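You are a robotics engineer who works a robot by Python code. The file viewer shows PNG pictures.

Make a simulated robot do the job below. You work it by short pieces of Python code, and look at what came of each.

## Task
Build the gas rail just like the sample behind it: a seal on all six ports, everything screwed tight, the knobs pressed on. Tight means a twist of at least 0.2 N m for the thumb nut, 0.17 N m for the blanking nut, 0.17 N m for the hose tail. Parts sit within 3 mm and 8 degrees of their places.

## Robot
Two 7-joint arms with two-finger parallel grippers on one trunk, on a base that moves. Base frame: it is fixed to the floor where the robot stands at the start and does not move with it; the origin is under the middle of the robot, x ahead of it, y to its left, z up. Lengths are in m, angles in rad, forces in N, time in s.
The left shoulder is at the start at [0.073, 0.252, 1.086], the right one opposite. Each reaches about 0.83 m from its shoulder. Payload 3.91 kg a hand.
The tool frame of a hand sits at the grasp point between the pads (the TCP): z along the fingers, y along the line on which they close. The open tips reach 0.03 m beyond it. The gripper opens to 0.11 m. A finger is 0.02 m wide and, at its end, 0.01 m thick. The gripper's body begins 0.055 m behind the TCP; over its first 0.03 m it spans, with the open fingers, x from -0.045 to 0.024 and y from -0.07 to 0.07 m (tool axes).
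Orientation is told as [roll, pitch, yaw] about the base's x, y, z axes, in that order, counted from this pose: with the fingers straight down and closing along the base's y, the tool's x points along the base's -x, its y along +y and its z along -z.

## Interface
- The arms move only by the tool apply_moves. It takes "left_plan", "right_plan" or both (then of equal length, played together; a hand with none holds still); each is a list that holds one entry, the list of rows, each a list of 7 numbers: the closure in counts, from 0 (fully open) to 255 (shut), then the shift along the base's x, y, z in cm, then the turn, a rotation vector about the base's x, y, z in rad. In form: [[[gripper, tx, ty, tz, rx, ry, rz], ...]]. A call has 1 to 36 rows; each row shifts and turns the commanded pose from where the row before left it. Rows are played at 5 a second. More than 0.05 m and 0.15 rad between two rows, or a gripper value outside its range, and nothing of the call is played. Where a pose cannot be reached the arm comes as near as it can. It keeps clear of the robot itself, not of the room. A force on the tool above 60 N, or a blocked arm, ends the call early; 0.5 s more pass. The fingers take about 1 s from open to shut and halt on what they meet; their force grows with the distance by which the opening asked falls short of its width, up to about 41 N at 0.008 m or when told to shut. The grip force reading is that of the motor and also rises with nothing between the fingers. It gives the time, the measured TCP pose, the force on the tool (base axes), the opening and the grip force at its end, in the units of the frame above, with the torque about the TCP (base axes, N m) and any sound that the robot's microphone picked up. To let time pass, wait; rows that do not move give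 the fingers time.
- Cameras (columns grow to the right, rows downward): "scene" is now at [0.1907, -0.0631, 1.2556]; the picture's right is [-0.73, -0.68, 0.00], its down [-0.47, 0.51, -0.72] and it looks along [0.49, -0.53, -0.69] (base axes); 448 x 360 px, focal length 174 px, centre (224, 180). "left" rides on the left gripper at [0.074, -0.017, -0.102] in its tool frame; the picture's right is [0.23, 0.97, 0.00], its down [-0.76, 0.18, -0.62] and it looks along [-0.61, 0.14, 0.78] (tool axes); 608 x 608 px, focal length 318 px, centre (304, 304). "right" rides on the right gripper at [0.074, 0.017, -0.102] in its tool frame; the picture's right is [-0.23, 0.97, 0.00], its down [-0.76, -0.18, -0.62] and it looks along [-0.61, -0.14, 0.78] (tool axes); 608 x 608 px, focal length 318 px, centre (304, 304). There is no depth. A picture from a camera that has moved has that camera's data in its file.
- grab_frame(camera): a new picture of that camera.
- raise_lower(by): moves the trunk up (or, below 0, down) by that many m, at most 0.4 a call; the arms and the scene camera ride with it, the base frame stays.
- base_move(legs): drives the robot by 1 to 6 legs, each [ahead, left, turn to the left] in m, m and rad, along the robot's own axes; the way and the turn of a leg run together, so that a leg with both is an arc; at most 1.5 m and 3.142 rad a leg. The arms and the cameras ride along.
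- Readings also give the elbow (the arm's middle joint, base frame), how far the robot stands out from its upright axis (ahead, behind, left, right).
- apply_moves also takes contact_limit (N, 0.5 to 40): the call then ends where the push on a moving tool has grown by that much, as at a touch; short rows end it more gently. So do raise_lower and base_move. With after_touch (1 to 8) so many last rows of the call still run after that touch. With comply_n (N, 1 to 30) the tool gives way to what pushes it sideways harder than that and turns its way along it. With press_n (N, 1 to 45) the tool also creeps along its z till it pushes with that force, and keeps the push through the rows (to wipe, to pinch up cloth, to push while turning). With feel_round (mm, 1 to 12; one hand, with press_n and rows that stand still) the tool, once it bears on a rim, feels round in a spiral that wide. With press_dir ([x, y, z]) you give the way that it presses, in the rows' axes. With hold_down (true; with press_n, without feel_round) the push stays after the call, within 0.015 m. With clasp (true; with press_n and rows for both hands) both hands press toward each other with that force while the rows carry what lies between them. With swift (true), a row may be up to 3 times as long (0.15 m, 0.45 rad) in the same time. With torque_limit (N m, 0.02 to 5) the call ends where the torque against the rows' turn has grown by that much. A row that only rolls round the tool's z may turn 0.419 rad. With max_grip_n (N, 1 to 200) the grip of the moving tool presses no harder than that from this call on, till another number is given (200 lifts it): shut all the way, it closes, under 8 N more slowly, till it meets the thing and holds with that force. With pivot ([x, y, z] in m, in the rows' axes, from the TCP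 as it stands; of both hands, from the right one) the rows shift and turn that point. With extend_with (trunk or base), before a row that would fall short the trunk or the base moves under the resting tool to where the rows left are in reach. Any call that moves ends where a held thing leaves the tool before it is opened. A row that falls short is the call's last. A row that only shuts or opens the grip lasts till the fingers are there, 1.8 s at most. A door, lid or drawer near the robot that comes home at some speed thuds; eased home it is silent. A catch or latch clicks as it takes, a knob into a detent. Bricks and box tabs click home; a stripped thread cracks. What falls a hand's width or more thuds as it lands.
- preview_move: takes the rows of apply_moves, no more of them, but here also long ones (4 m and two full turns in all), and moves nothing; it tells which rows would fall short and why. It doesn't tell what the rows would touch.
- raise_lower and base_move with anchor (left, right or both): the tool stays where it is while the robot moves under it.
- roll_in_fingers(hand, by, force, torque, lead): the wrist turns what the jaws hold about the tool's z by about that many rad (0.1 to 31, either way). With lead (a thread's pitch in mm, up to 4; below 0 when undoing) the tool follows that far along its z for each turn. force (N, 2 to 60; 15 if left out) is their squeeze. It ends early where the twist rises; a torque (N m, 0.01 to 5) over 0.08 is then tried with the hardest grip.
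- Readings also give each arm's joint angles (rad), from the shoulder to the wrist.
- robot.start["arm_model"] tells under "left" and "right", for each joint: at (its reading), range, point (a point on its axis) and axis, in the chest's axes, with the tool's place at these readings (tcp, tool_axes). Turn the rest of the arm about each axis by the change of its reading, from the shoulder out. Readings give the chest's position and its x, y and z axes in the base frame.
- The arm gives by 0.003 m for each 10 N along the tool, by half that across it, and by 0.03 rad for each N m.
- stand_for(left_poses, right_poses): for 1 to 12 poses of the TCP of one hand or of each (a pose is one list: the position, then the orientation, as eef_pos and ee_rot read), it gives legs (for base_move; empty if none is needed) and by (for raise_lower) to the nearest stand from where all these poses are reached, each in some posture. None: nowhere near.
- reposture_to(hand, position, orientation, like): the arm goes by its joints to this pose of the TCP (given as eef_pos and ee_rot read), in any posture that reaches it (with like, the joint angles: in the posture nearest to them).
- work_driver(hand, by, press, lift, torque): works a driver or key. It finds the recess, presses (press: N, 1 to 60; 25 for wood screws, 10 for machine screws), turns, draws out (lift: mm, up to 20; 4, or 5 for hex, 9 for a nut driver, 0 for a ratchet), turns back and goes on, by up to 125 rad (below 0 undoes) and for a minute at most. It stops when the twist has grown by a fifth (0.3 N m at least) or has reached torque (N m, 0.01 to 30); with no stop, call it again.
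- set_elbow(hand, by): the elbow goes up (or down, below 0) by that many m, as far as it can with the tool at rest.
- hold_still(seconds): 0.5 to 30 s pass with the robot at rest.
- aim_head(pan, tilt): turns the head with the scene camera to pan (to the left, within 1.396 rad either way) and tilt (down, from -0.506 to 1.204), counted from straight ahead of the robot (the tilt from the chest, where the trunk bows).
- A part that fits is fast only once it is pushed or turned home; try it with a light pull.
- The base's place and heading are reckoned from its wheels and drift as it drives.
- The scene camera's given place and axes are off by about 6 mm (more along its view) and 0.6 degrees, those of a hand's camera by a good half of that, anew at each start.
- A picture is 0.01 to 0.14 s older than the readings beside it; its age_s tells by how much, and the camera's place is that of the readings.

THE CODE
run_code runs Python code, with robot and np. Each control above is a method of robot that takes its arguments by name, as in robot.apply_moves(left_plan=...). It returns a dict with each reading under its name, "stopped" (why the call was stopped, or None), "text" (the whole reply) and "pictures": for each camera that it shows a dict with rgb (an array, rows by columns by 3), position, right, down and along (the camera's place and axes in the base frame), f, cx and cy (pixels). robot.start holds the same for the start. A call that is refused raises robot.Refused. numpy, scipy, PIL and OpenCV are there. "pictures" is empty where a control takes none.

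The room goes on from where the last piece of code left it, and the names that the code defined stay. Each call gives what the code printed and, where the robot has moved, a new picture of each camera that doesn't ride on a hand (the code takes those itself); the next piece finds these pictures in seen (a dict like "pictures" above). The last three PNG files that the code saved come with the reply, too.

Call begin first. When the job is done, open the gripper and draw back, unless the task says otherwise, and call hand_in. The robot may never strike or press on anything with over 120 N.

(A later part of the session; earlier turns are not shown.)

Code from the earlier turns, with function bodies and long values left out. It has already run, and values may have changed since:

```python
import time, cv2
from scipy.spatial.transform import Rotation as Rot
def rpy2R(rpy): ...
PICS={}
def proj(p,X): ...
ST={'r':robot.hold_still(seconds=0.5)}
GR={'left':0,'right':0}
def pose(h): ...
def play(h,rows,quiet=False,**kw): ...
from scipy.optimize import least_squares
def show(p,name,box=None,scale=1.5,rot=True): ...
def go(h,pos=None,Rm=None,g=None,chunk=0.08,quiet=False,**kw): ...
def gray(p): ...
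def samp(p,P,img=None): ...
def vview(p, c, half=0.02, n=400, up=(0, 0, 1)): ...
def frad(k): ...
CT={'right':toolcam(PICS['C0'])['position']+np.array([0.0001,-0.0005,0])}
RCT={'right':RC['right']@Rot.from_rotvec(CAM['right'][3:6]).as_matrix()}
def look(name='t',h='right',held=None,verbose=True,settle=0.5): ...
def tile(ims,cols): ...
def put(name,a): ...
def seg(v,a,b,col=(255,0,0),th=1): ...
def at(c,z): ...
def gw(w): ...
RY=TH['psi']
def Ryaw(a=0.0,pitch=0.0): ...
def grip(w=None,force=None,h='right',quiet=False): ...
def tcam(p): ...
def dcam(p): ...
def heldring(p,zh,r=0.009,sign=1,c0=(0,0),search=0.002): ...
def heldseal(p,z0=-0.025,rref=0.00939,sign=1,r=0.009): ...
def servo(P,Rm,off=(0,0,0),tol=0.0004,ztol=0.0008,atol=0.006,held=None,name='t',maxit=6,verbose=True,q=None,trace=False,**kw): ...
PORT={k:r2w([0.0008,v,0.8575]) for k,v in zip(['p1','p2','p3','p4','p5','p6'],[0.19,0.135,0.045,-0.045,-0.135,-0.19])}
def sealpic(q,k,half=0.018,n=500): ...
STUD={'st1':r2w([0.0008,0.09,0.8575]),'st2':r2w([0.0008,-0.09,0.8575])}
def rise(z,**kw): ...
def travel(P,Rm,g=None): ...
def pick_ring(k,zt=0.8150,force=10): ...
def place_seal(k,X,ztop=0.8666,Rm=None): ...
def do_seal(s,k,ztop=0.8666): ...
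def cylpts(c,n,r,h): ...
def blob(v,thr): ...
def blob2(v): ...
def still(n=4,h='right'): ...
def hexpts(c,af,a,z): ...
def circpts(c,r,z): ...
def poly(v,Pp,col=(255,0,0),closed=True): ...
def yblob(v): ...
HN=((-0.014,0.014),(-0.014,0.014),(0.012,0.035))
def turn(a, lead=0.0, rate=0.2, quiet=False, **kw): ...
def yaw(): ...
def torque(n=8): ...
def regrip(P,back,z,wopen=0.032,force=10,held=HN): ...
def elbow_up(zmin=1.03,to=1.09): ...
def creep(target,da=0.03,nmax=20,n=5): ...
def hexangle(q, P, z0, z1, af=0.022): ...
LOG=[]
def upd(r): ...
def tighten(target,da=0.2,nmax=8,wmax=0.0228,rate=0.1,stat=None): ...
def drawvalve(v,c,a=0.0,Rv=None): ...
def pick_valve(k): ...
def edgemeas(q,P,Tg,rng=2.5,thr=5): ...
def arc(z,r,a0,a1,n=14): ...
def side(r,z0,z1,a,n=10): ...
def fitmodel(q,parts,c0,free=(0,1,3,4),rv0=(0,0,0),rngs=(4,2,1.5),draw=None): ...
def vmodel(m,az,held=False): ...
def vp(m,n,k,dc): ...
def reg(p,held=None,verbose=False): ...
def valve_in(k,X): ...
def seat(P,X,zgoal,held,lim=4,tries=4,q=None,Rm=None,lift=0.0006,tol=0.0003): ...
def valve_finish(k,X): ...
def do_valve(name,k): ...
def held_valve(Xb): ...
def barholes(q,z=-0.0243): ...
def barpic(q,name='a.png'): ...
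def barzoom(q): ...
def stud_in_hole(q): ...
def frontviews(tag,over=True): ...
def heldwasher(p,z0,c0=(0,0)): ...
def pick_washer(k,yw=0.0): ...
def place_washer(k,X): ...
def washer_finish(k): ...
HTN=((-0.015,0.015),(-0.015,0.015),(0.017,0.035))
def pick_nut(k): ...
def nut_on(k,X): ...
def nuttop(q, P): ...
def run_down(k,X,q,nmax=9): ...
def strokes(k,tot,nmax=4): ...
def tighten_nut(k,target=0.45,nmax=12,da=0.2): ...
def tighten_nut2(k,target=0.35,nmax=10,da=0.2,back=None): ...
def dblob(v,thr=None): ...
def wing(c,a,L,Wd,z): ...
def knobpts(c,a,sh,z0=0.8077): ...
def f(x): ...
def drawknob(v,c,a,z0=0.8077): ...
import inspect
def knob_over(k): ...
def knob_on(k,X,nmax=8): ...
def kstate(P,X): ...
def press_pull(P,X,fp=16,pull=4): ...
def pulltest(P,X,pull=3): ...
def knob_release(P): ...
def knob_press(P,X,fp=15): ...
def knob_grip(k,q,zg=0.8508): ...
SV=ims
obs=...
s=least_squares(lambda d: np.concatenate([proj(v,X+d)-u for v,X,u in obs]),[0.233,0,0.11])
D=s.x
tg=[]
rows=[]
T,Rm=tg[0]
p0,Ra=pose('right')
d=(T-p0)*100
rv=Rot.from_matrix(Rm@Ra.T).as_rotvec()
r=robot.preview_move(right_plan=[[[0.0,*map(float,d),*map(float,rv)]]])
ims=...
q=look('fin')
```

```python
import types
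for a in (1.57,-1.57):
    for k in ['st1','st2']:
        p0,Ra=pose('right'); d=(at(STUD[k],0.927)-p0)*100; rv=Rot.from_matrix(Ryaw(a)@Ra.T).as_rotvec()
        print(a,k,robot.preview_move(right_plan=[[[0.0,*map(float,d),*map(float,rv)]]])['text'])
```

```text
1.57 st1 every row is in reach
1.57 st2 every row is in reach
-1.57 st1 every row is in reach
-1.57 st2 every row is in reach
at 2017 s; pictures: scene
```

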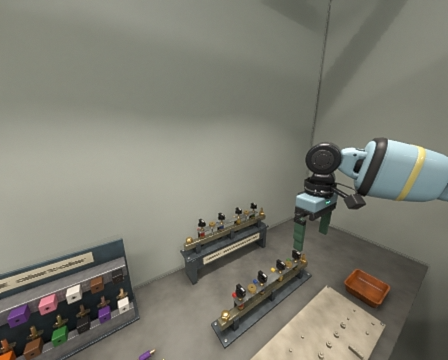

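```python
def check_nut(k):
    P=STUD[k]; Rm=rpy2R([0,0,1.57])
    p,_=pose('right'); go('right',at(P,max(p[2],1.0)),Rm,g=gw(0.038),quiet=True,chunk=0.2); go('right',at(P,0.975),Rm,quiet=True)
    q=servo(at(P,0.945),Rm,tol=0.0008,ztol=0.002,atol=0.01,contact_limit=3)
    q=servo(at(P,0.9248),Rm,held=HTN,q=q,tol=0.0004,ztol=0.0008,atol=0.01,contact_limit=3)
    v0=vview(q,at(P,0.903),0.03,450)
    grip(None,12,quiet=True); grip(None,200); M0,_=torque(5); y0=yaw(); print('rest',np.round(M0,3)); ms=[]
    for j in range(6):
        r=play('right',[[GR['right'],0,0,0,0,0,-0.005]]*5,quiet=True); ms.append(r['right_moment'][2]); print('  turned %.3f M %.2f'%(y0-yaw(),ms[-1]),r['right_force'],r['right_grip_width'])
        if len(ms)>=2 and min(ms[-2:])>=0.27: break
    q=look('t',held=HTN,verbose=False); v1=vview(q,at(P,0.903),0.03,450)
    grip(0.038,quiet=True); rise(1.0); return [v0,v1]
ims=check_nut('st2'); put('a.png',tile(ims,2))
```

```text
servo it 2 err mm [-0.72 -0.34 -0.15] rot [ 0.0015  0.0033 -0.0002] T [ 0.6727 -0.4968  0.9451] n (131, 0) res 0.27 F [0.12, -0.22, 0.07] w 0.0383
  servo it 2 err mm [-0.31  0.29 -0.17] rot [ 0.0015  0.0028 -0.0009] T [ 0.6723 -0.4974  0.925 ] n (128, 0) res 0.19 F [0.09, -0.27, 0.04] w 0.0383
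t=2033.5 pos=[0.6709, -0.4987, 0.9253] rot=[-0.004, -0.002, 1.569] F=[-1.02, -1.71, 0.25] M=[0.0, -0.01, 0.03] w=0.0248 gf=39.8 elb=[0.3826, -0.4879, 1.2226] | right joints allow a turn about the tool's z of: [4.887, -1.396]
rest [-0.01  -0.012  0.03 ]
  turned 0.013 M 0.18 [-4.4, -1.5, 1.2] 0.0248
  turned 0.039 M 0.19 [-4.6, -2.2, 2.1] 0.0248
  turned 0.064 M 0.26 [-3.7, -0.2, 2.5] 0.0248
  turned 0.089 M 0.23 [-2.9, -1.4, 2.5] 0.0248
  turned 0.123 M 0.21 [-3.5, -1.8, 3.0] 0.0248
  turned 0.141 M 0.18 [-4.3, -0.6, 3.6] 0.0248
at 2045 s; pictures: scene, a.png
```

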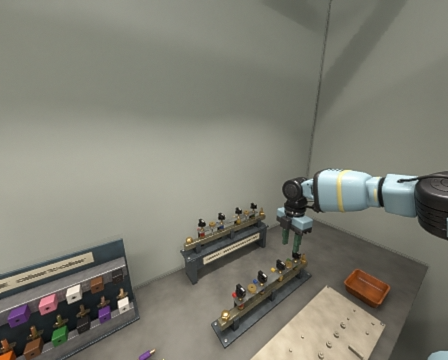

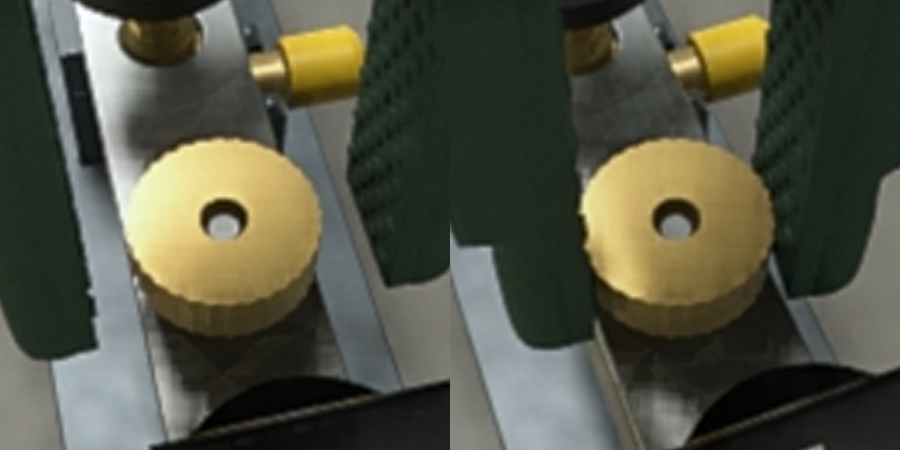

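```python
def topview(v,P,z=0.9045,half=0.017,n=800):
    u=(np.arange(n)+.5)/n*2*half-half
    Xx,Yy=np.meshgrid(u,u,indexing='ij')
    W=np.stack([P[0]-Xx,P[1]-Yy,0*Xx+z],-1); uv=proj(v,W)
    return cv2.remap(v['rgb'],(uv[...,0]-.5).astype(np.float32),(uv[...,1]-.5).astype(np.float32),cv2.INTER_CUBIC)
def unroll(v,c,r,z0,z1,n=1440,m=80):
    a=np.linspace(-np.pi,np.pi,n,endpoint=False); z=np.linspace(z1,z0,m)
    A,Z=np.meshgrid(a,z); W=np.stack([c[0]+r*np.cos(A),c[1]+r*np.sin(A),Z],-1); uv=proj(v,W)
    return cv2.remap(v['rgb'],(uv[...,0]-.5).astype(np.float32),(uv[...,1]-.5).astype(np.float32),cv2.INTER_CUBIC)
P=STUD['st2']
tv=[topview(v,P) for v in ims]
def enh(a):
    g=cv2.cvtColor(a,cv2.COLOR_RGB2GRAY).astype(np.float32); g=(g-cv2.GaussianBlur(g,(0,0),15))*10+128
    return np.repeat(np.clip(g,0,255).astype(np.uint8)[...,None],3,2)
put('a.png',tile(tv+[enh(t) for t in tv],2))
put('b.png',np.vstack([unroll(v,P,0.0127,0.895,0.9045) for v in ims]))
```

```text
at 2045 s; pictures: a.png, b.png
```

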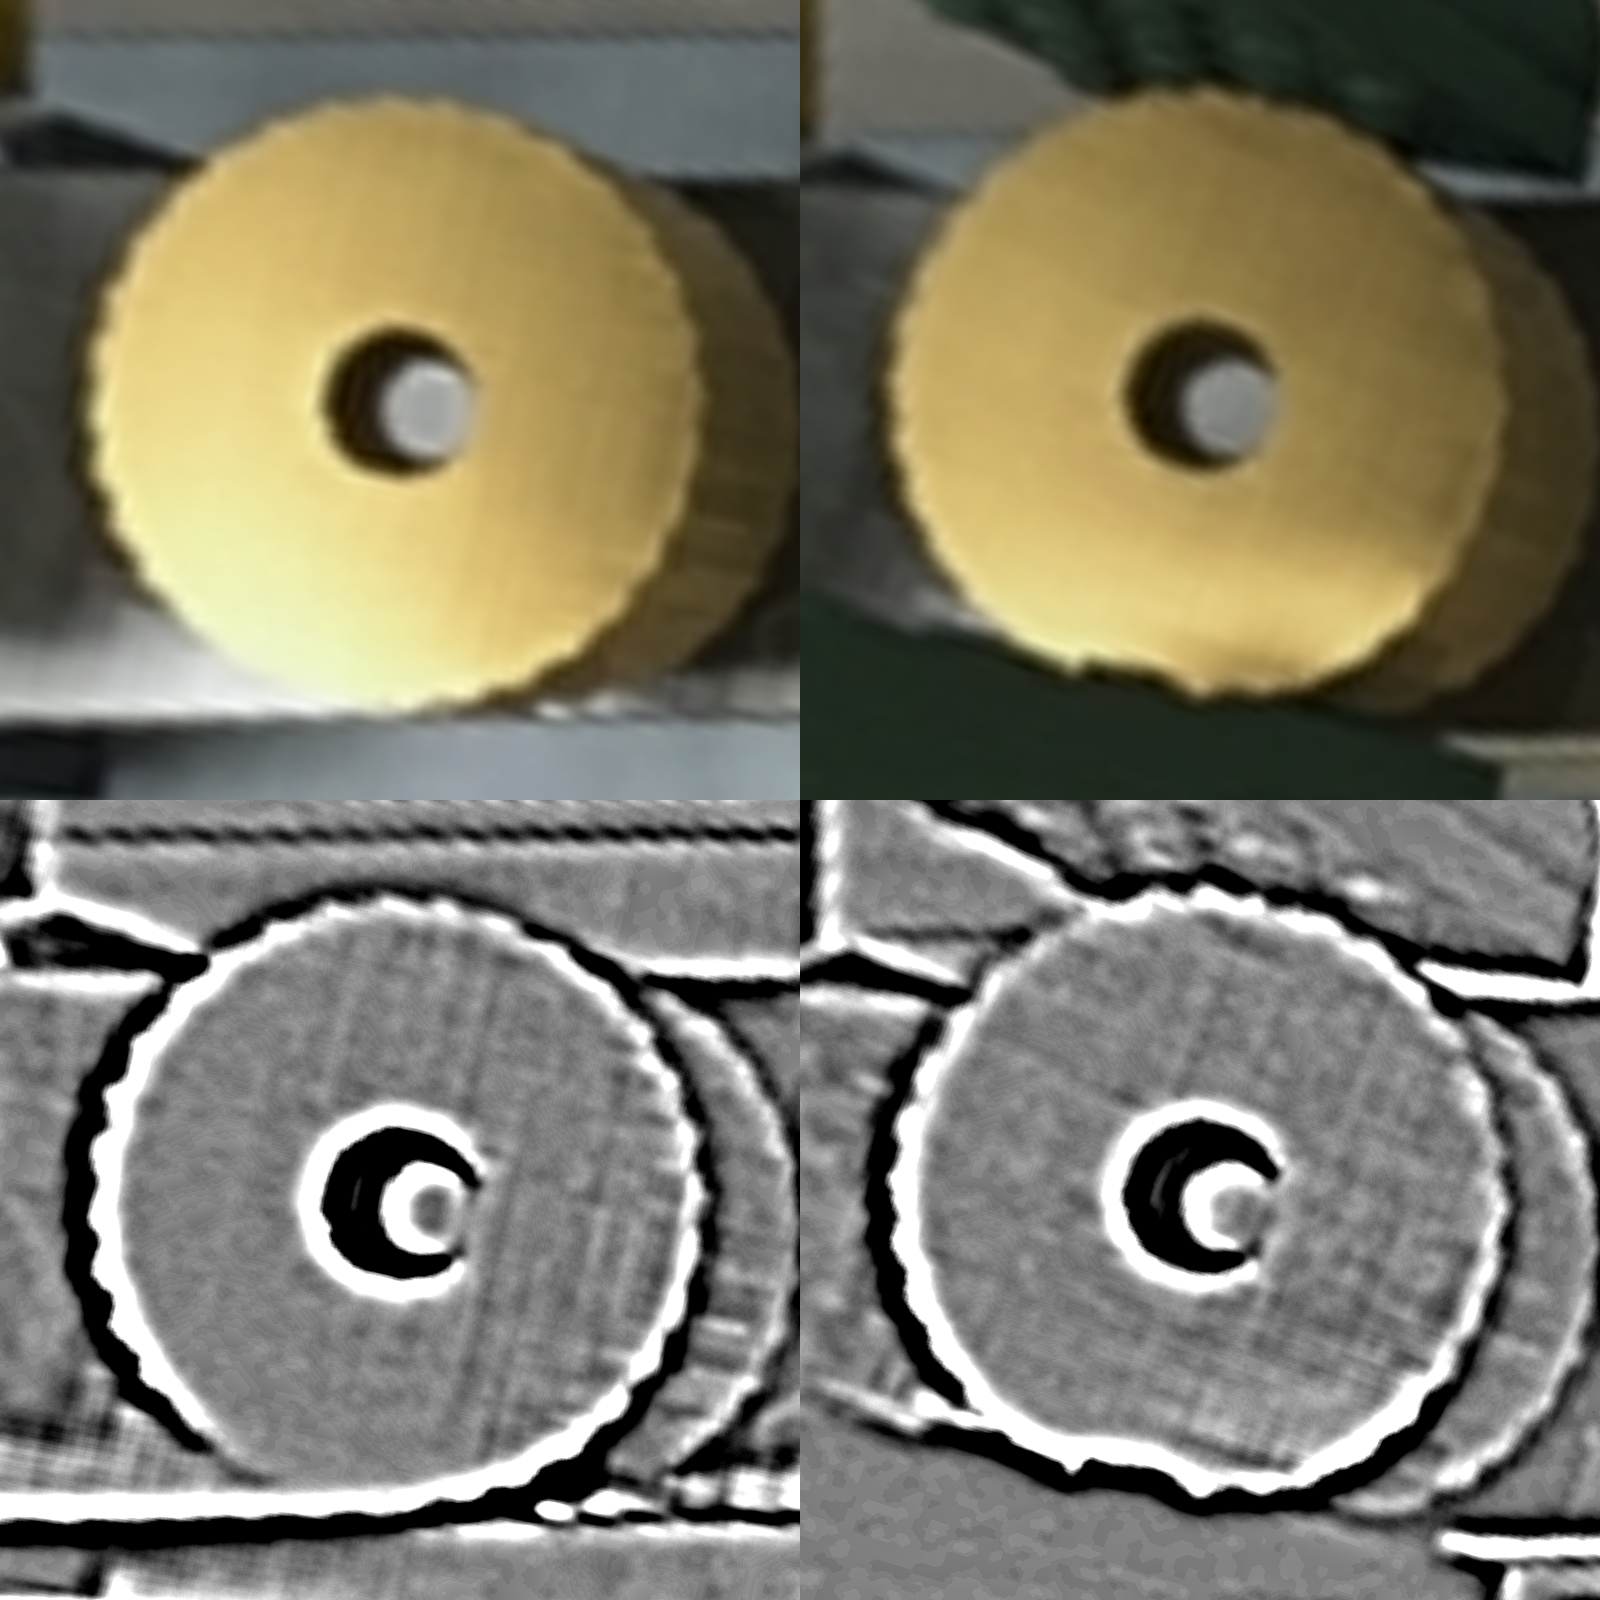

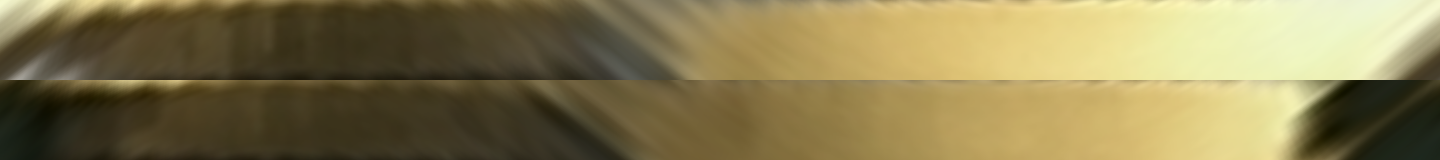

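```python
from scipy.ndimage import gaussian_filter1d
def rim(v,P,z=0.9045,a0=-np.pi,a1=np.pi):
    c=np.array(at(P,z)); g=gray(v)
    for it in range(2):
        a=np.linspace(a0,a1,720,endpoint=False); U=np.stack([np.cos(a),np.sin(a),0*a],1)
        rs=np.arange(0.0118,0.0142,0.00002)
        prof=samp(v,c+U[:,None,:]*rs[None,:,None],g)
        d=-gaussian_filter1d(prof,8,axis=1,order=1,mode='nearest'); d=np.clip(d,0,None)**3
        r=(d*rs).sum(1)/(d.sum(1)+1e-12)
        A=np.stack([np.ones_like(a),np.cos(a),np.sin(a)],1); co=np.linalg.lstsq(A,r,rcond=None)[0]; c[:2]+=co[1:]
    return a,r-gaussian_filter1d(r,12,mode='wrap'),c
def plotl(curves,W=1440,H=160,sc=300000):
    im=np.full((H*len(curves),W,3),255,np.uint8)
    for i,y in enumerate(curves):
        pts=np.stack([np.linspace(0,W,len(y)),H*(i+.5)-np.clip(y*sc,-H/2,H/2)],1).astype(np.int32); cv2.polylines(im,[pts],False,(0,0,0),1)
    for x in range(0,W,40): cv2.line(im,(x,0),(x,H*len(curves)),(255,180,180),1)
    return im
cs=[]
for v in ims:
    a,r,c=rim(v,P); cs.append(r); print(np.round(c,4))
    sp=[(N,abs((np.clip(r,-2e-4,2e-4)*np.exp(-1j*N*a)).mean())*1e6,np.angle((np.clip(r,-2e-4,2e-4)*np.exp(-1j*N*a)).mean())) for N in range(16,70)]
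    print([(N,round(m,1),round(p,2)) for N,m,p in sorted(sp,key=lambda t:-t[1])[:4]])
put('a.png',plotl(cs))
```

```text
[ 0.6717 -0.4969  0.9045]
[(32, np.float64(47.1), np.float64(-0.91)), (33, np.float64(15.1), np.float64(-0.68)), (18, np.float64(10.8), np.float64(-0.13)), (29, np.float64(10.3), np.float64(-2.43))]
[ 0.6722 -0.4971  0.9045]
[(32, np.float64(46.6), np.float64(1.09)), (25, np.float64(19.5), np.float64(2.88)), (18, np.float64(17.4), np.float64(0.72)), (16, np.float64(14.2), np.float64(0.38))]
at 2045 s; pictures: a.png
```

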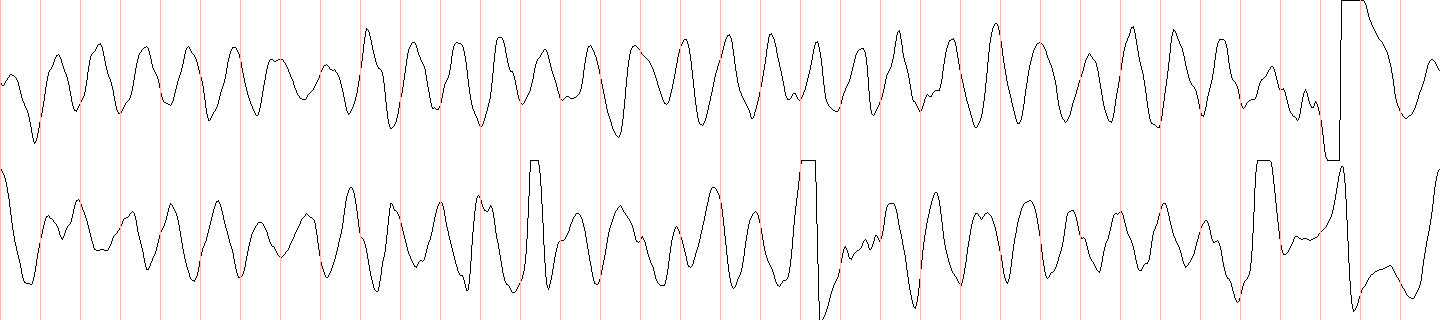

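```python
def nutphase(q,P):
    v=vview(q,at(P,0.903),0.02,500); a,r,c=rim(v,P); r=np.where(np.abs(r)>2.2e-4,0,r)
    z=(r*np.exp(-32j*a)).mean(); return np.angle(z)/32,abs(z)*1e6   # grows with a clockwise turn
def nut_grip(k,y0=2.0):
    P=STUD[k]; Rm=rpy2R([0,0,y0]); p,_=pose('right')
    if p[2]>0.94:
        go('right',at(P,max(p[2],1.0)),Rm,g=gw(0.034),quiet=True,chunk=0.2); go('right',at(P,0.975),Rm,quiet=True)
        q=servo(at(P,0.945),Rm,tol=0.0008,ztol=0.002,atol=0.01,contact_limit=3)
    else:
        grip(0.034,quiet=True); turn(yaw()-y0,rate=0.15,quiet=True); q=None
    q=servo(at(P,0.9245),Rm,held=HTN,q=q,tol=0.0004,ztol=0.0007,atol=0.01,contact_limit=3)
    print('open  phase %.3f (%.0f)'%nutphase(q,P))
    grip(None,200,quiet=True); q=look('t',held=HTN,verbose=False); print('shut  phase %.3f (%.0f)'%nutphase(q,P),'w',q['w'],'F',still())
def nut_steps(k,n,da,rate,stop=0.45):
    P=STUD[k]; y0=yaw()
    for i in range(n):
        m=int(round(da/rate)); r=play('right',[[GR['right'],0,0,0,0,0,-rate]]*m,quiet=True); m0=r['right_moment'][2]; F=r['right_force']
        q=look('t',held=HTN,verbose=False); m1=ST['r']['right_moment'][2]
        print('  hand %.3f M %.2f rest %.2f'%(y0-yaw(),m0,m1),'phase %.3f (%.0f)'%nutphase(q,P),F,q['w'])
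        if m0>stop: break
nut_grip('st2'); nut_steps('st2',6,0.06,0.02)
```

```text
servo it 3 err mm [ 0.62  0.05 -0.37] rot [-0.0009  0.0005  0.0027] T [ 0.6713 -0.4972  0.9454] n (136, 0) res 0.32 F [0.12, 0.06, -0.14] w 0.0335
  servo it 6 err mm [-0.73 -0.29  0.41] rot [-0.0013 -0.001   0.0039] T [ 0.6727 -0.4968  0.9241] n (83, 0) res 0.14 F [0.0, -0.12, 0.33] w 0.0335
open  phase 0.036 (45)
shut  phase 0.036 (37) w 0.0245 F [-0.56 -0.19  0.19]
  hand 0.056 M 0.20 rest 0.13 phase 0.049 (39) [-0.3, -0.9, 2.8] 0.0245
  hand 0.116 M 0.16 rest 0.14 phase 0.063 (39) [0.2, 0.1, 0.3] 0.0244
  hand 0.178 M 0.09 rest 0.08 phase 0.062 (26) [1.9, 2.0, -0.4] 0.0244
  hand 0.240 M 0.09 rest 0.05 phase 0.058 (33) [0.7, 0.7, 0.0] 0.0241
  hand 0.295 M 0.20 rest 0.14 phase 0.071 (33) [-0.5, -0.4, -0.2] 0.0243
  hand 0.355 M 0.29 rest 0.12 phase 0.097 (33) [-0.4, 0.1, 2.7] 0.0243
at 2070 s; pictures: scene
```

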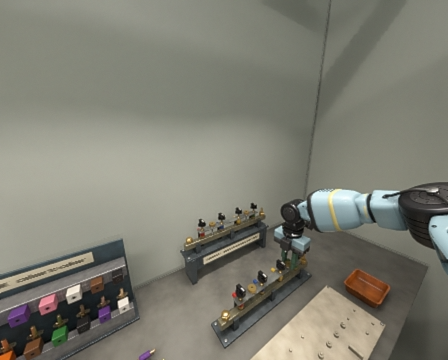

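```python
PH={'st2':0.097}
def upd_phase(k,q,lo=-0.03):
    ph,amp=nutphase(q,STUD[k]); per=2*np.pi/32; d=(ph-PH[k]-lo)%per+lo; PH[k]+=d; return d,amp
def stroke(k,da,rate,rel=1.80,**kw):
    P=STUD[k]; y0=rel-PH[k]; y0=y0+np.pi/6*np.round((1.75-y0)/(np.pi/6))
    grip(0.034,quiet=True); turn(yaw()-y0,rate=0.15,quiet=True)
    q=servo(at(P,0.9245),rpy2R([0,0,y0]),held=HTN,tol=0.0005,ztol=0.0008,atol=0.01,contact_limit=3,maxit=2,verbose=False)
    d0,_=upd_phase(k,q,-0.09)
    grip(None,200,quiet=True); w0=ST['r']['right_grip_width']; y1=yaw(); t0=ST['r']['clock']
    m=int(round(da/rate)); r=play('right',[[GR['right'],0,0,0,0,0,-rate]]*m,quiet=True,**kw); M=r['right_moment'][2]; t1=r['clock']; y2=yaw(); w1=r['right_grip_width']
    grip(0.034,quiet=True); q=look('t',held=HTN,verbose=False); d,amp=upd_phase(k,q)
    print('hand %.3f in %.1f s, M %.2f, nut %.3f (pre %.3f, amp %.0f) total %.3f'%(y1-y2,t1-t0,M,d,d0,amp,PH[k]),'w',w0,w1,'stop',r['stopped'])
    return d,M
stroke('st2',0.15,0.075); stroke('st2',0.15,0.005); stroke('st2',0.15,0.075);
```

```text
hand 0.133 in 0.8 s, M 0.36, nut 0.028 (pre -0.008, amp 44) total 0.117 w 0.0242 0.0245 stop None
hand 0.137 in 6.2 s, M 0.39, nut 0.056 (pre 0.003, amp 37) total 0.175 w 0.0242 0.0242 stop None
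hand 0.135 in 0.8 s, M 0.43, nut -0.000 (pre -0.006, amp 32) total 0.169 w 0.024 0.0245 stop None
at 2096 s; pictures: scene
```

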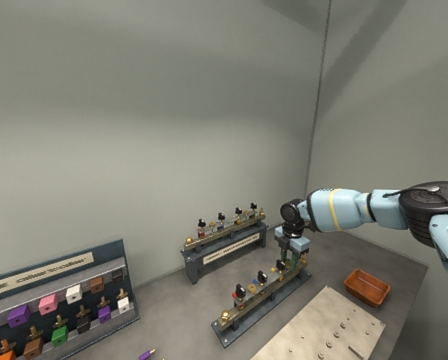

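```python
rise(1.0)
nut_grip('st1',y0=2.0); nut_steps('st1',10,0.06,0.03,stop=0.36)
```

```text
servo it 3 err mm [ 0.5  -0.58  0.26] rot [ 0.0033 -0.0001 -0.0037] T [ 0.6711 -0.3165  0.9447] n (113, 0) res 0.33 F [-0.27, -0.2, 0.32] w 0.0336
  servo it 2 err mm [-0.    0.21 -0.23] rot [ 0.0027  0.0005 -0.005 ] T [ 0.6716 -0.3173  0.9247] n (62, 0) res 0.15 F [-0.15, 0.02, -0.3] w 0.0336
open  phase 0.094 (42)
shut  phase 0.095 (36) w 0.0247 F [ 0.65  0.59 -0.06]
  hand 0.054 M 0.27 rest 0.27 phase -0.092 (33) [-0.2, 0.1, 0.1] 0.0248
  hand 0.115 M 0.19 rest 0.17 phase -0.093 (38) [0.1, 0.1, 0.0] 0.0248
  hand 0.180 M 0.13 rest 0.15 phase 0.095 (29) [0.7, 0.4, -0.5] 0.0247
  hand 0.238 M 0.11 rest 0.06 phase -0.098 (16) [0.1, 0.4, 0.2] 0.0245
  hand 0.296 M 0.12 rest 0.09 phase 0.043 (13) [-0.2, -0.5, 0.1] 0.0242
  hand 0.354 M 0.32 rest 0.29 phase 0.068 (15) [-0.3, -0.7, -0.1] 0.0242
  hand 0.407 M 0.39 rest 0.43 phase 0.091 (13) [-1.2, 0.8, -0.6] 0.0241
at 2117 s; pictures: scene
```

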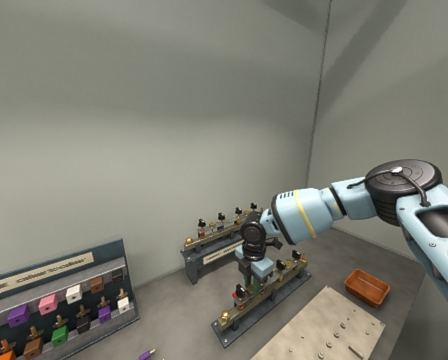

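```python
M,F=torque(6); print('left static',np.round(M,3))
grip(0.034,quiet=True); q=look('t',held=HTN,verbose=False); print('open phase %.3f (%.0f)'%nutphase(q,STUD['st1']))
rise(1.0)
y0=1.82-PH['st2']; nut_grip('st2',y0=y0); nut_steps('st2',4,0.04,0.02,stop=0.33)
M,F=torque(8); print('right static',np.round(M,3)); robot.hold_still(seconds=3); M,F=torque(8); print('right static later',np.round(M,3))
```

```text
left static [0.03  0.01  0.358]
open phase -0.062 (6)
  servo it 1 err mm [-0.22 -0.46  0.11] rot [0.0015 0.0055 0.0066] T [ 0.6722 -0.4967  0.9449] n (138, 0) res 0.35 F [-0.18, 0.03, -0.29] w 0.0343
  servo it 2 err mm [-0.32  0.25  0.21] rot [-0.0041 -0.004  -0.0026] T [ 0.6723 -0.4974  0.9243] n (120, 0) res 0.28 F [-0.22, -0.18, -0.22] w 0.0343
open  phase -0.020 (48)
shut  phase -0.020 (39) w 0.0244 F [-0.62  0.15  0.18]
  hand 0.033 M 0.14 rest 0.17 phase -0.020 (34) [0.3, 1.1, 0.0] 0.0241
  hand 0.069 M 0.25 rest 0.27 phase -0.017 (36) [-2.6, 1.2, 2.7] 0.024
  hand 0.112 M 0.34 rest 0.37 phase -0.016 (35) [-1.9, -0.3, 3.8] 0.0241
right static [0.023 0.041 0.319]
right static later [0.045 0.059 0.261]
at 2143 s; pictures: scene
```

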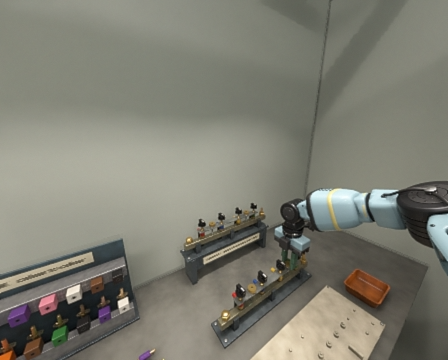

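```python
q=look('t',held=HTN,verbose=False); print('phase %.3f (%.0f)'%nutphase(q,STUD['st2']))
grip(0.034,quiet=True); rise(1.0)
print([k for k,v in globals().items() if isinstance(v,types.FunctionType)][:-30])
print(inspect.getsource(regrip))
ims=[];EQ={}
for k in ['p6','p1']:
    P=PORT[k]; go('right',at(P+[0.02,0,0],1.0),Ryaw(0),g=gw(0.06),quiet=True,chunk=0.2); go('right',at(P+[0.03,0,0],0.985),Ryaw(0),quiet=True)
    q=look('e'+k); EQ[k]=q; ims.append(topview(q,P,z=0.872,half=0.022,n=800))
put('a.png',tile(ims,2))
```

```text
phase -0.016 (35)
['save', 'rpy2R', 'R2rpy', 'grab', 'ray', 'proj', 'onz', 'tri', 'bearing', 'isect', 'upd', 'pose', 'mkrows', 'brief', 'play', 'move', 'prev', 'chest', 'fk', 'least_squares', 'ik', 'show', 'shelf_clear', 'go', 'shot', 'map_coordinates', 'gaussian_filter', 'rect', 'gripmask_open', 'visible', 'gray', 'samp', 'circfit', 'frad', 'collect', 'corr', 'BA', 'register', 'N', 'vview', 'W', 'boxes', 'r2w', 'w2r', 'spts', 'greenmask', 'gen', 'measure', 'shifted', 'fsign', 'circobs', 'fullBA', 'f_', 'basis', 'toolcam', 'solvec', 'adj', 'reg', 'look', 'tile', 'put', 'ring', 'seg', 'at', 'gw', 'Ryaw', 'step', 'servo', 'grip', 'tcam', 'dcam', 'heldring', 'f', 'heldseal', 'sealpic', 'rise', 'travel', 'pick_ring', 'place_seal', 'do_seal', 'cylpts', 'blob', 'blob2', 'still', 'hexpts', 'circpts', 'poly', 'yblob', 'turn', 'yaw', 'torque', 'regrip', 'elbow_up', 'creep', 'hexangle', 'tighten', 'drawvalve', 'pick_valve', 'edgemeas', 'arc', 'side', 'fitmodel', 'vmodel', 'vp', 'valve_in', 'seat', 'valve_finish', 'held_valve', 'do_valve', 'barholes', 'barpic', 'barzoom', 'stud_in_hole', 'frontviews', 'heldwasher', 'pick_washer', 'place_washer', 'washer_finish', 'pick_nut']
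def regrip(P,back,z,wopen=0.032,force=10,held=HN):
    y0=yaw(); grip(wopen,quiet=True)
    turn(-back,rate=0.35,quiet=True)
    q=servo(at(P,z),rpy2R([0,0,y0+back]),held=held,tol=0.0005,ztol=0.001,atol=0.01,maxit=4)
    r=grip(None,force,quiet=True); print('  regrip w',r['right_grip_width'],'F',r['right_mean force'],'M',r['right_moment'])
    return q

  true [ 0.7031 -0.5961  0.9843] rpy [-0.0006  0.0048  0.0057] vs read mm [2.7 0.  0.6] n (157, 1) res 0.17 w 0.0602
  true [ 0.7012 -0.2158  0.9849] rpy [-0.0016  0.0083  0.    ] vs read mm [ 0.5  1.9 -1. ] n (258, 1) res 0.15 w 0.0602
at 2158 s; pictures: scene, a.png
```

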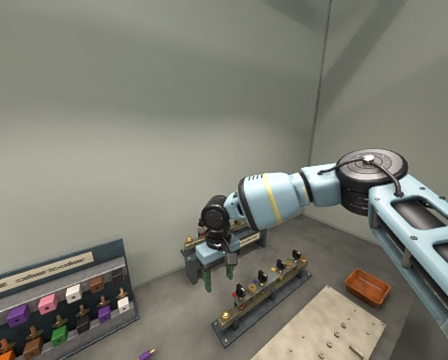

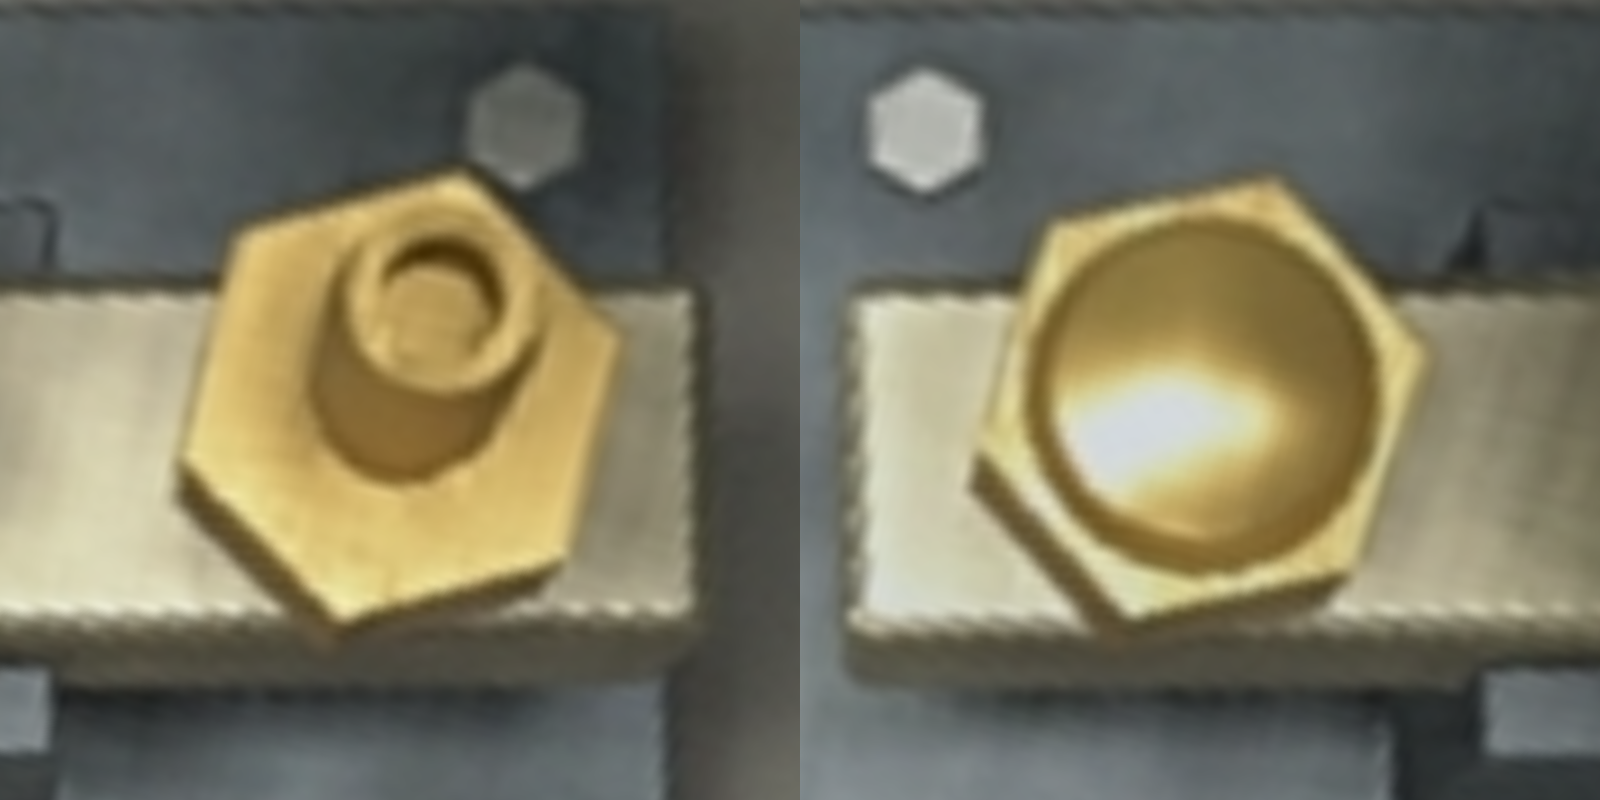

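```python
def check_hex(k,a,z=0.8915,target=0.3):
    P=PORT[k]; Rm=rpy2R([0,0,a]); rise(1.0)
    go('right',at(P,1.0),Rm,g=gw(0.034),quiet=True,chunk=0.2); go('right',at(P,0.975),Rm,quiet=True)
    q=servo(at(P,0.94),Rm,tol=0.0008,ztol=0.002,atol=0.01,contact_limit=3)
    q=servo(at(P,z),Rm,held=HN,q=q,tol=0.0005,ztol=0.0008,atol=0.01,contact_limit=3,maxit=3)
    if abs(q['T'][2]-z)>0.003: print('not down'); return []
    v0=topview(q,P,0.872,0.022,500)
    grip(None,12,quiet=True); r=grip(None,200); y0=yaw()
    for j in range(8):
        r=play('right',[[GR['right'],0,0,0,0,0,-0.005]]*3,quiet=True); m0=r['right_moment'][2]; M,F=torque(4)
        print('  hand %.3f M %.2f rest %.2f'%(y0-yaw(),m0,M[2]),np.round(F,1),r['right_grip_width'])
        if M[2]>=target: break
    grip(0.034,quiet=True); q=look('t',held=HN,verbose=False); v1=topview(q,P,0.872,0.022,500)
    rise(1.0); return [v0,v1]
ims=check_hex('p1',1.77); put('a.png',tile(ims,2))
```

```text
  servo it 2 err mm [ 0.56  0.02 -0.16] rot [-0.0027  0.0036 -0.0009] T [ 0.6709 -0.2171  0.9402] n (105, 2) res 0.21 F [0.0, 0.21, 0.24] w 0.0343
  servo it 2 err mm [ 0.5  -0.5  -0.24] rot [-0.0028  0.0046 -0.0004] T [ 0.6709 -0.2166  0.8917] n (63, 1) res 0.10 F [-0.29, -0.1, 0.09] w 0.0343
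t=2174.1 pos=[0.6714, -0.2181, 0.8906] rot=[-0.005, -0.001, 1.768] F=[0.69, -0.42, 2.84] M=[0.0, 0.01, -0.02] w=0.0213 gf=39.7 elb=[0.4783, -0.4198, 1.2113] | right joints allow a turn about the tool's z of: [3.84, -2.094]
  hand 0.002 M 0.18 rest 0.17 [ 2.2  2.2 -0. ] 0.0213
  hand 0.020 M 0.29 rest 0.20 [ 2.1  2.4 -0.3] 0.0213
  hand 0.034 M 0.29 rest 0.21 [2.  1.5 0.1] 0.0213
  hand 0.054 M 0.47 rest 0.21 [ 3.  -1.  -0.1] 0.0213
  hand 0.066 M 0.30 rest 0.19 [0.6 0.2 0.3] 0.0213
  hand 0.083 M 0.45 rest 0.21 [ 0.2 -0.6 -0.2] 0.0213
  hand 0.096 M 0.34 rest 0.24 [ 0.  -0.3  0.4] 0.0213
  hand 0.115 M 0.47 rest 0.22 [ 0.3  0.8 -1.9] 0.0213
at 2192 s; pictures: scene, a.png
```

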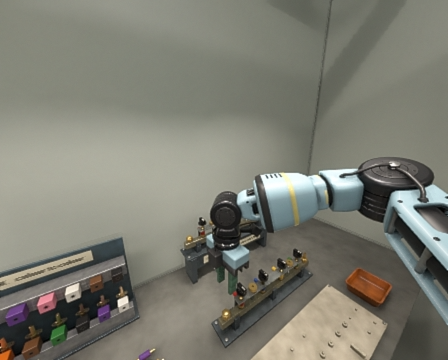

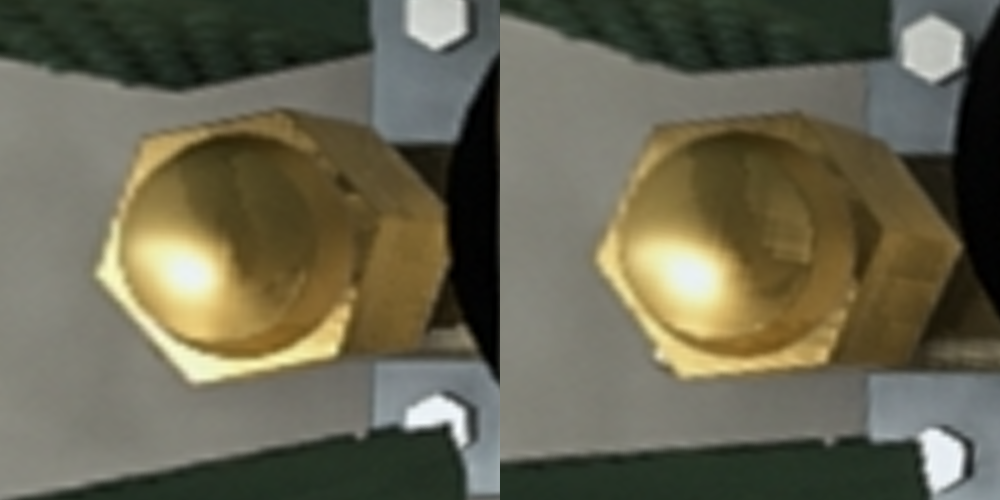

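```python
def hex_grip(k,a,z=0.8915):
    P=PORT[k]; Rm=rpy2R([0,0,a]); rise(1.0)
    go('right',at(P,1.0),Rm,g=gw(0.034),quiet=True,chunk=0.2); go('right',at(P,0.975),Rm,quiet=True)
    q=servo(at(P,0.94),Rm,tol=0.0008,ztol=0.002,atol=0.01,contact_limit=3)
    q=servo(at(P,z),Rm,held=HN,q=q,tol=0.0005,ztol=0.0008,atol=0.01,contact_limit=3,maxit=3)
    assert abs(q['T'][2]-z)<0.003
    grip(None,12,quiet=True); r=grip(None,200); return q
def decay(n=24):
    t0=ST['r']['clock']; o=[]
    for i in range(n):
        r=play('right',[[GR['right'],0,0,0,0,0,0]],quiet=True); o.append((r['clock']-t0,r['right_moment'][2]))
    o=np.array(o); print('  ',[('%.1f'%o[i:i+3,0].mean(),'%.2f'%o[i:i+3,1].mean()) for i in range(0,n,3)]); return o
q=hex_grip('p1',1.665)
r=play('right',[[GR['right'],0,0,0,0,0,-0.006]]*6,quiet=True); print(r['right_moment'],yaw())
o=decay(30)
```

```text
servo it 1 err mm [ 0.13 -0.73  0.72] rot [ 0.0016 -0.0021 -0.0045] T [ 0.6713 -0.2164  0.9393] n (115, 2) res 0.18 F [0.07, -0.01, 0.12] w 0.0343
  servo it 2 err mm [ 0.18 -0.03  0.02] rot [ 0.003  -0.0013 -0.0038] T [ 0.6713 -0.2171  0.8915] n (67, 1) res 0.13 F [-0.02, 0.34, -0.07] w 0.0343
t=2202.9 pos=[0.671, -0.2184, 0.8916] rot=[0.001, 0.0, 1.661] F=[0.23, 0.05, 0.0] M=[0.01, -0.01, 0.07] w=0.0211 gf=39.7 elb=[0.478, -0.4172, 1.2143] | right joints allow a turn about the tool's z of: [3.84, -2.269]
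[0.03, 0.02, 0.4] 1.642
   [('0.6', '0.24'), ('1.5', '0.21'), ('2.4', '0.18'), ('3.3', '0.19'), ('4.2', '0.19'), ('5.1', '0.17'), ('6.0', '0.19'), ('6.9', '0.19'), ('7.8', '0.17'), ('8.7', '0.15')]
at 2213 s; pictures: scene
```

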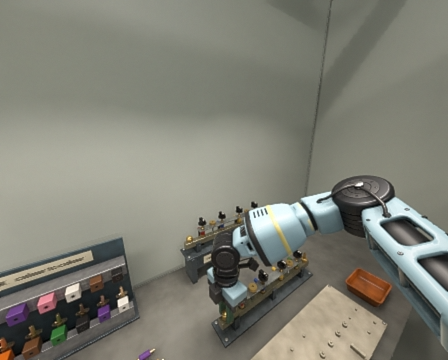

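```python
def snug(n,da=0.06,rate=0.006,target=0.29,mmax=0.68):
    n0=len(LOG)
    for j in range(n):
        r=play('right',[[GR['right'],0,0,0,0,0,-rate]]*int(round(da/rate)),quiet=True); m0=r['right_moment'][2]
        torque(3); M,F=torque(6)
        print('  yaw %.3f M %.2f rest %.3f'%(yaw(),m0,M[2]),np.round(F,1),ST['r']['right_grip_width'])
        if M[2]>=target or m0>mmax or len(LOG)>n0: break
snug(6)
```

```text
yaw 1.574 M 0.47 rest 0.200 [0.5 0.6 3.1] 0.0212
  yaw 1.514 M 0.50 rest 0.210 [1.4 0.8 2.6] 0.0212
  yaw 1.453 M 0.49 rest 0.205 [ 1.  -0.   3.3] 0.0212
  yaw 1.398 M 0.45 rest 0.203 [ 0.3 -0.4  2.8] 0.0212
  yaw 1.336 M 0.53 rest 0.227 [ 0.4 -0.3 -0.1] 0.0212
  yaw 1.277 M 0.47 rest 0.253 [-0.4 -0.9  2.8] 0.0212
at 2243 s; pictures: scene
```

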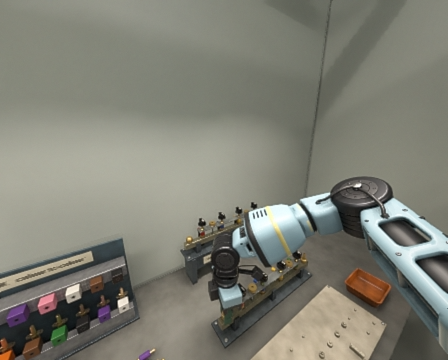

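```python
o=decay(9)
grip(0.034,quiet=True); rise(1.0)
q=hex_grip('p6',1.843)
snug(2,da=0.036,target=0.25)
```

```text
[('0.6', '0.20'), ('1.5', '0.22'), ('2.4', '0.21')]
  servo it 2 err mm [-0.35 -0.6  -0.38] rot [-0.0004  0.0004  0.    ] T [ 0.6725 -0.5965  0.9404] n (191, 2) res 0.18 F [0.3, -0.21, 0.18] w 0.0335
  servo it 3 err mm [-0.12  0.56 -0.39] rot [ 0.001  -0.0011  0.0011] T [ 0.6722 -0.5977  0.8919] n (116, 2) res 0.27 F [-0.24, -0.13, -0.14] w 0.0335
t=2262.9 pos=[0.6711, -0.5993, 0.8933] rot=[0.0, 0.001, 1.839] F=[0.2, -0.72, 2.69] M=[-0.05, 0.03, -0.05] w=0.0213 gf=39.4 elb=[0.3944, -0.492, 1.1677] | right joints allow a turn about the tool's z of: [5.236, -0.873]
  yaw 1.810 M 0.27 rest 0.145 [ 1.  -3.8  3.2] 0.0213
  yaw 1.776 M 0.37 rest 0.145 [-0.1 -0.2  0.2] 0.0213
at 2271 s; pictures: scene
```

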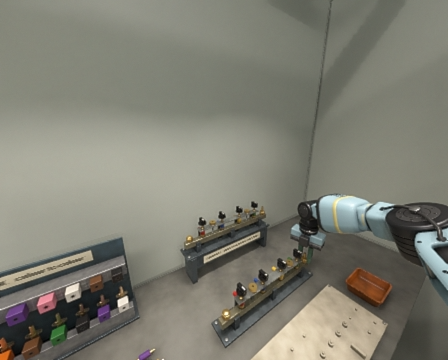

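```python
snug(9,da=0.09,target=0.235,mmax=0.62)
```

```text
yaw 1.689 M 0.31 rest 0.185 [ 1.8 -3.4  2.3] 0.0213
  yaw 1.600 M 0.53 rest 0.230 [-1.  -2.3  2.9] 0.0214
  yaw 1.514 M 0.39 rest 0.205 [-0.6 -2.8  0.3] 0.0214
  yaw 1.420 M 0.51 rest 0.238 [ 0.1 -0.9  2.9] 0.0214
at 2295 s; pictures: scene
```

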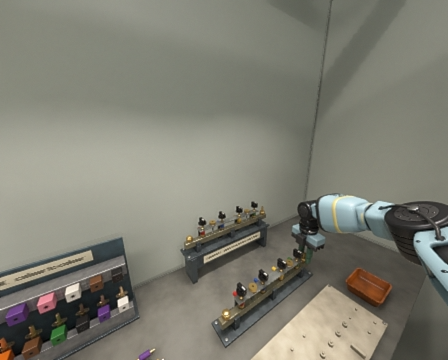

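```python
snug(2,da=0.09,target=0.27,mmax=0.62)
o=decay(15); print('settled %.3f'%o[:,1].mean())
grip(0.034,quiet=True); M,F=torque(15); print('zero',np.round(M,3)); print(LOG)
```

```text
yaw 1.333 M 0.42 rest 0.238 [-1.4 -2.6  3.1] 0.0214
  yaw 1.242 M 0.55 rest 0.253 [-1.3 -3.   0.7] 0.0214
   [('0.6', '0.22'), ('1.5', '0.23'), ('2.4', '0.22'), ('3.3', '0.22'), ('4.2', '0.19')]
settled 0.215
zero [-0.001  0.001  0.001]
[(1761.2, ['heard: snap']), (1825.5, ['heard: snap']), (1900.3, ['heard: snap']), (1962.9, ['heard: snap'])]
at 2316 s; pictures: scene
```

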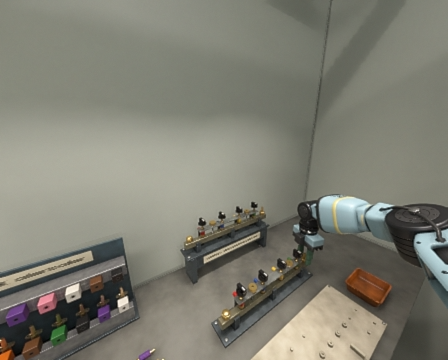

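```python
rise(1.0); ims=[]
for k in ['p5','p4','p3','p2']:
    P=PORT[k]; go('right',at(P,1.0),Ryaw(0),g=gw(0.07),quiet=True,chunk=0.2); q=look('t')
    v=vview(q,at(P,0.92),0.03,450); drawknob(v,P[:2],RY,0.9116); ims.append(v)
put('a.png',tile(ims[::-1],4))
go('right',[0.58,-0.41,1.02],Ryaw(0),g=gw(0.11),quiet=True,chunk=0.2)
go('right',[0.56,-0.43,1.04],Ryaw(0,-0.45),quiet=True,chunk=0.2); q=look('fin2')
v=vview(q,[0.672,-0.407,0.885],0.24,1800); put('b.png',v['rgb'][550:1300])
```

```text
true [ 0.6746 -0.5406  1.0013] rpy [0.0062 0.0013 0.0058] vs read mm [ 1.1  0.7 -0.5] n (224, 2) res 0.11 w 0.0696
  true [ 0.6729 -0.4508  0.9984] rpy [0.0024 0.0001 0.0048] vs read mm [-0.3  1.7  0.3] n (285, 1) res 0.09 w 0.0696
  true [ 0.6704 -0.3603  1.0017] rpy [ 0.     -0.0006  0.0045] vs read mm [ 0.1  1.6 -1.1] n (340, 2) res 0.09 w 0.0696
  true [ 0.6718 -0.2719  0.9992] rpy [-0.0026  0.0006 -0.003 ] vs read mm [-0.3  1.8  0.8] n (254, 1) res 0.09 w 0.0696
  true [ 0.5627 -0.4265  1.0404] rpy [-0.0033 -0.446   0.0003] vs read mm [ 0.7  1.5 -1.1] n (406, 2) res 0.07 w 0.1092
at 2330 s; pictures: scene, a.png, b.png
```

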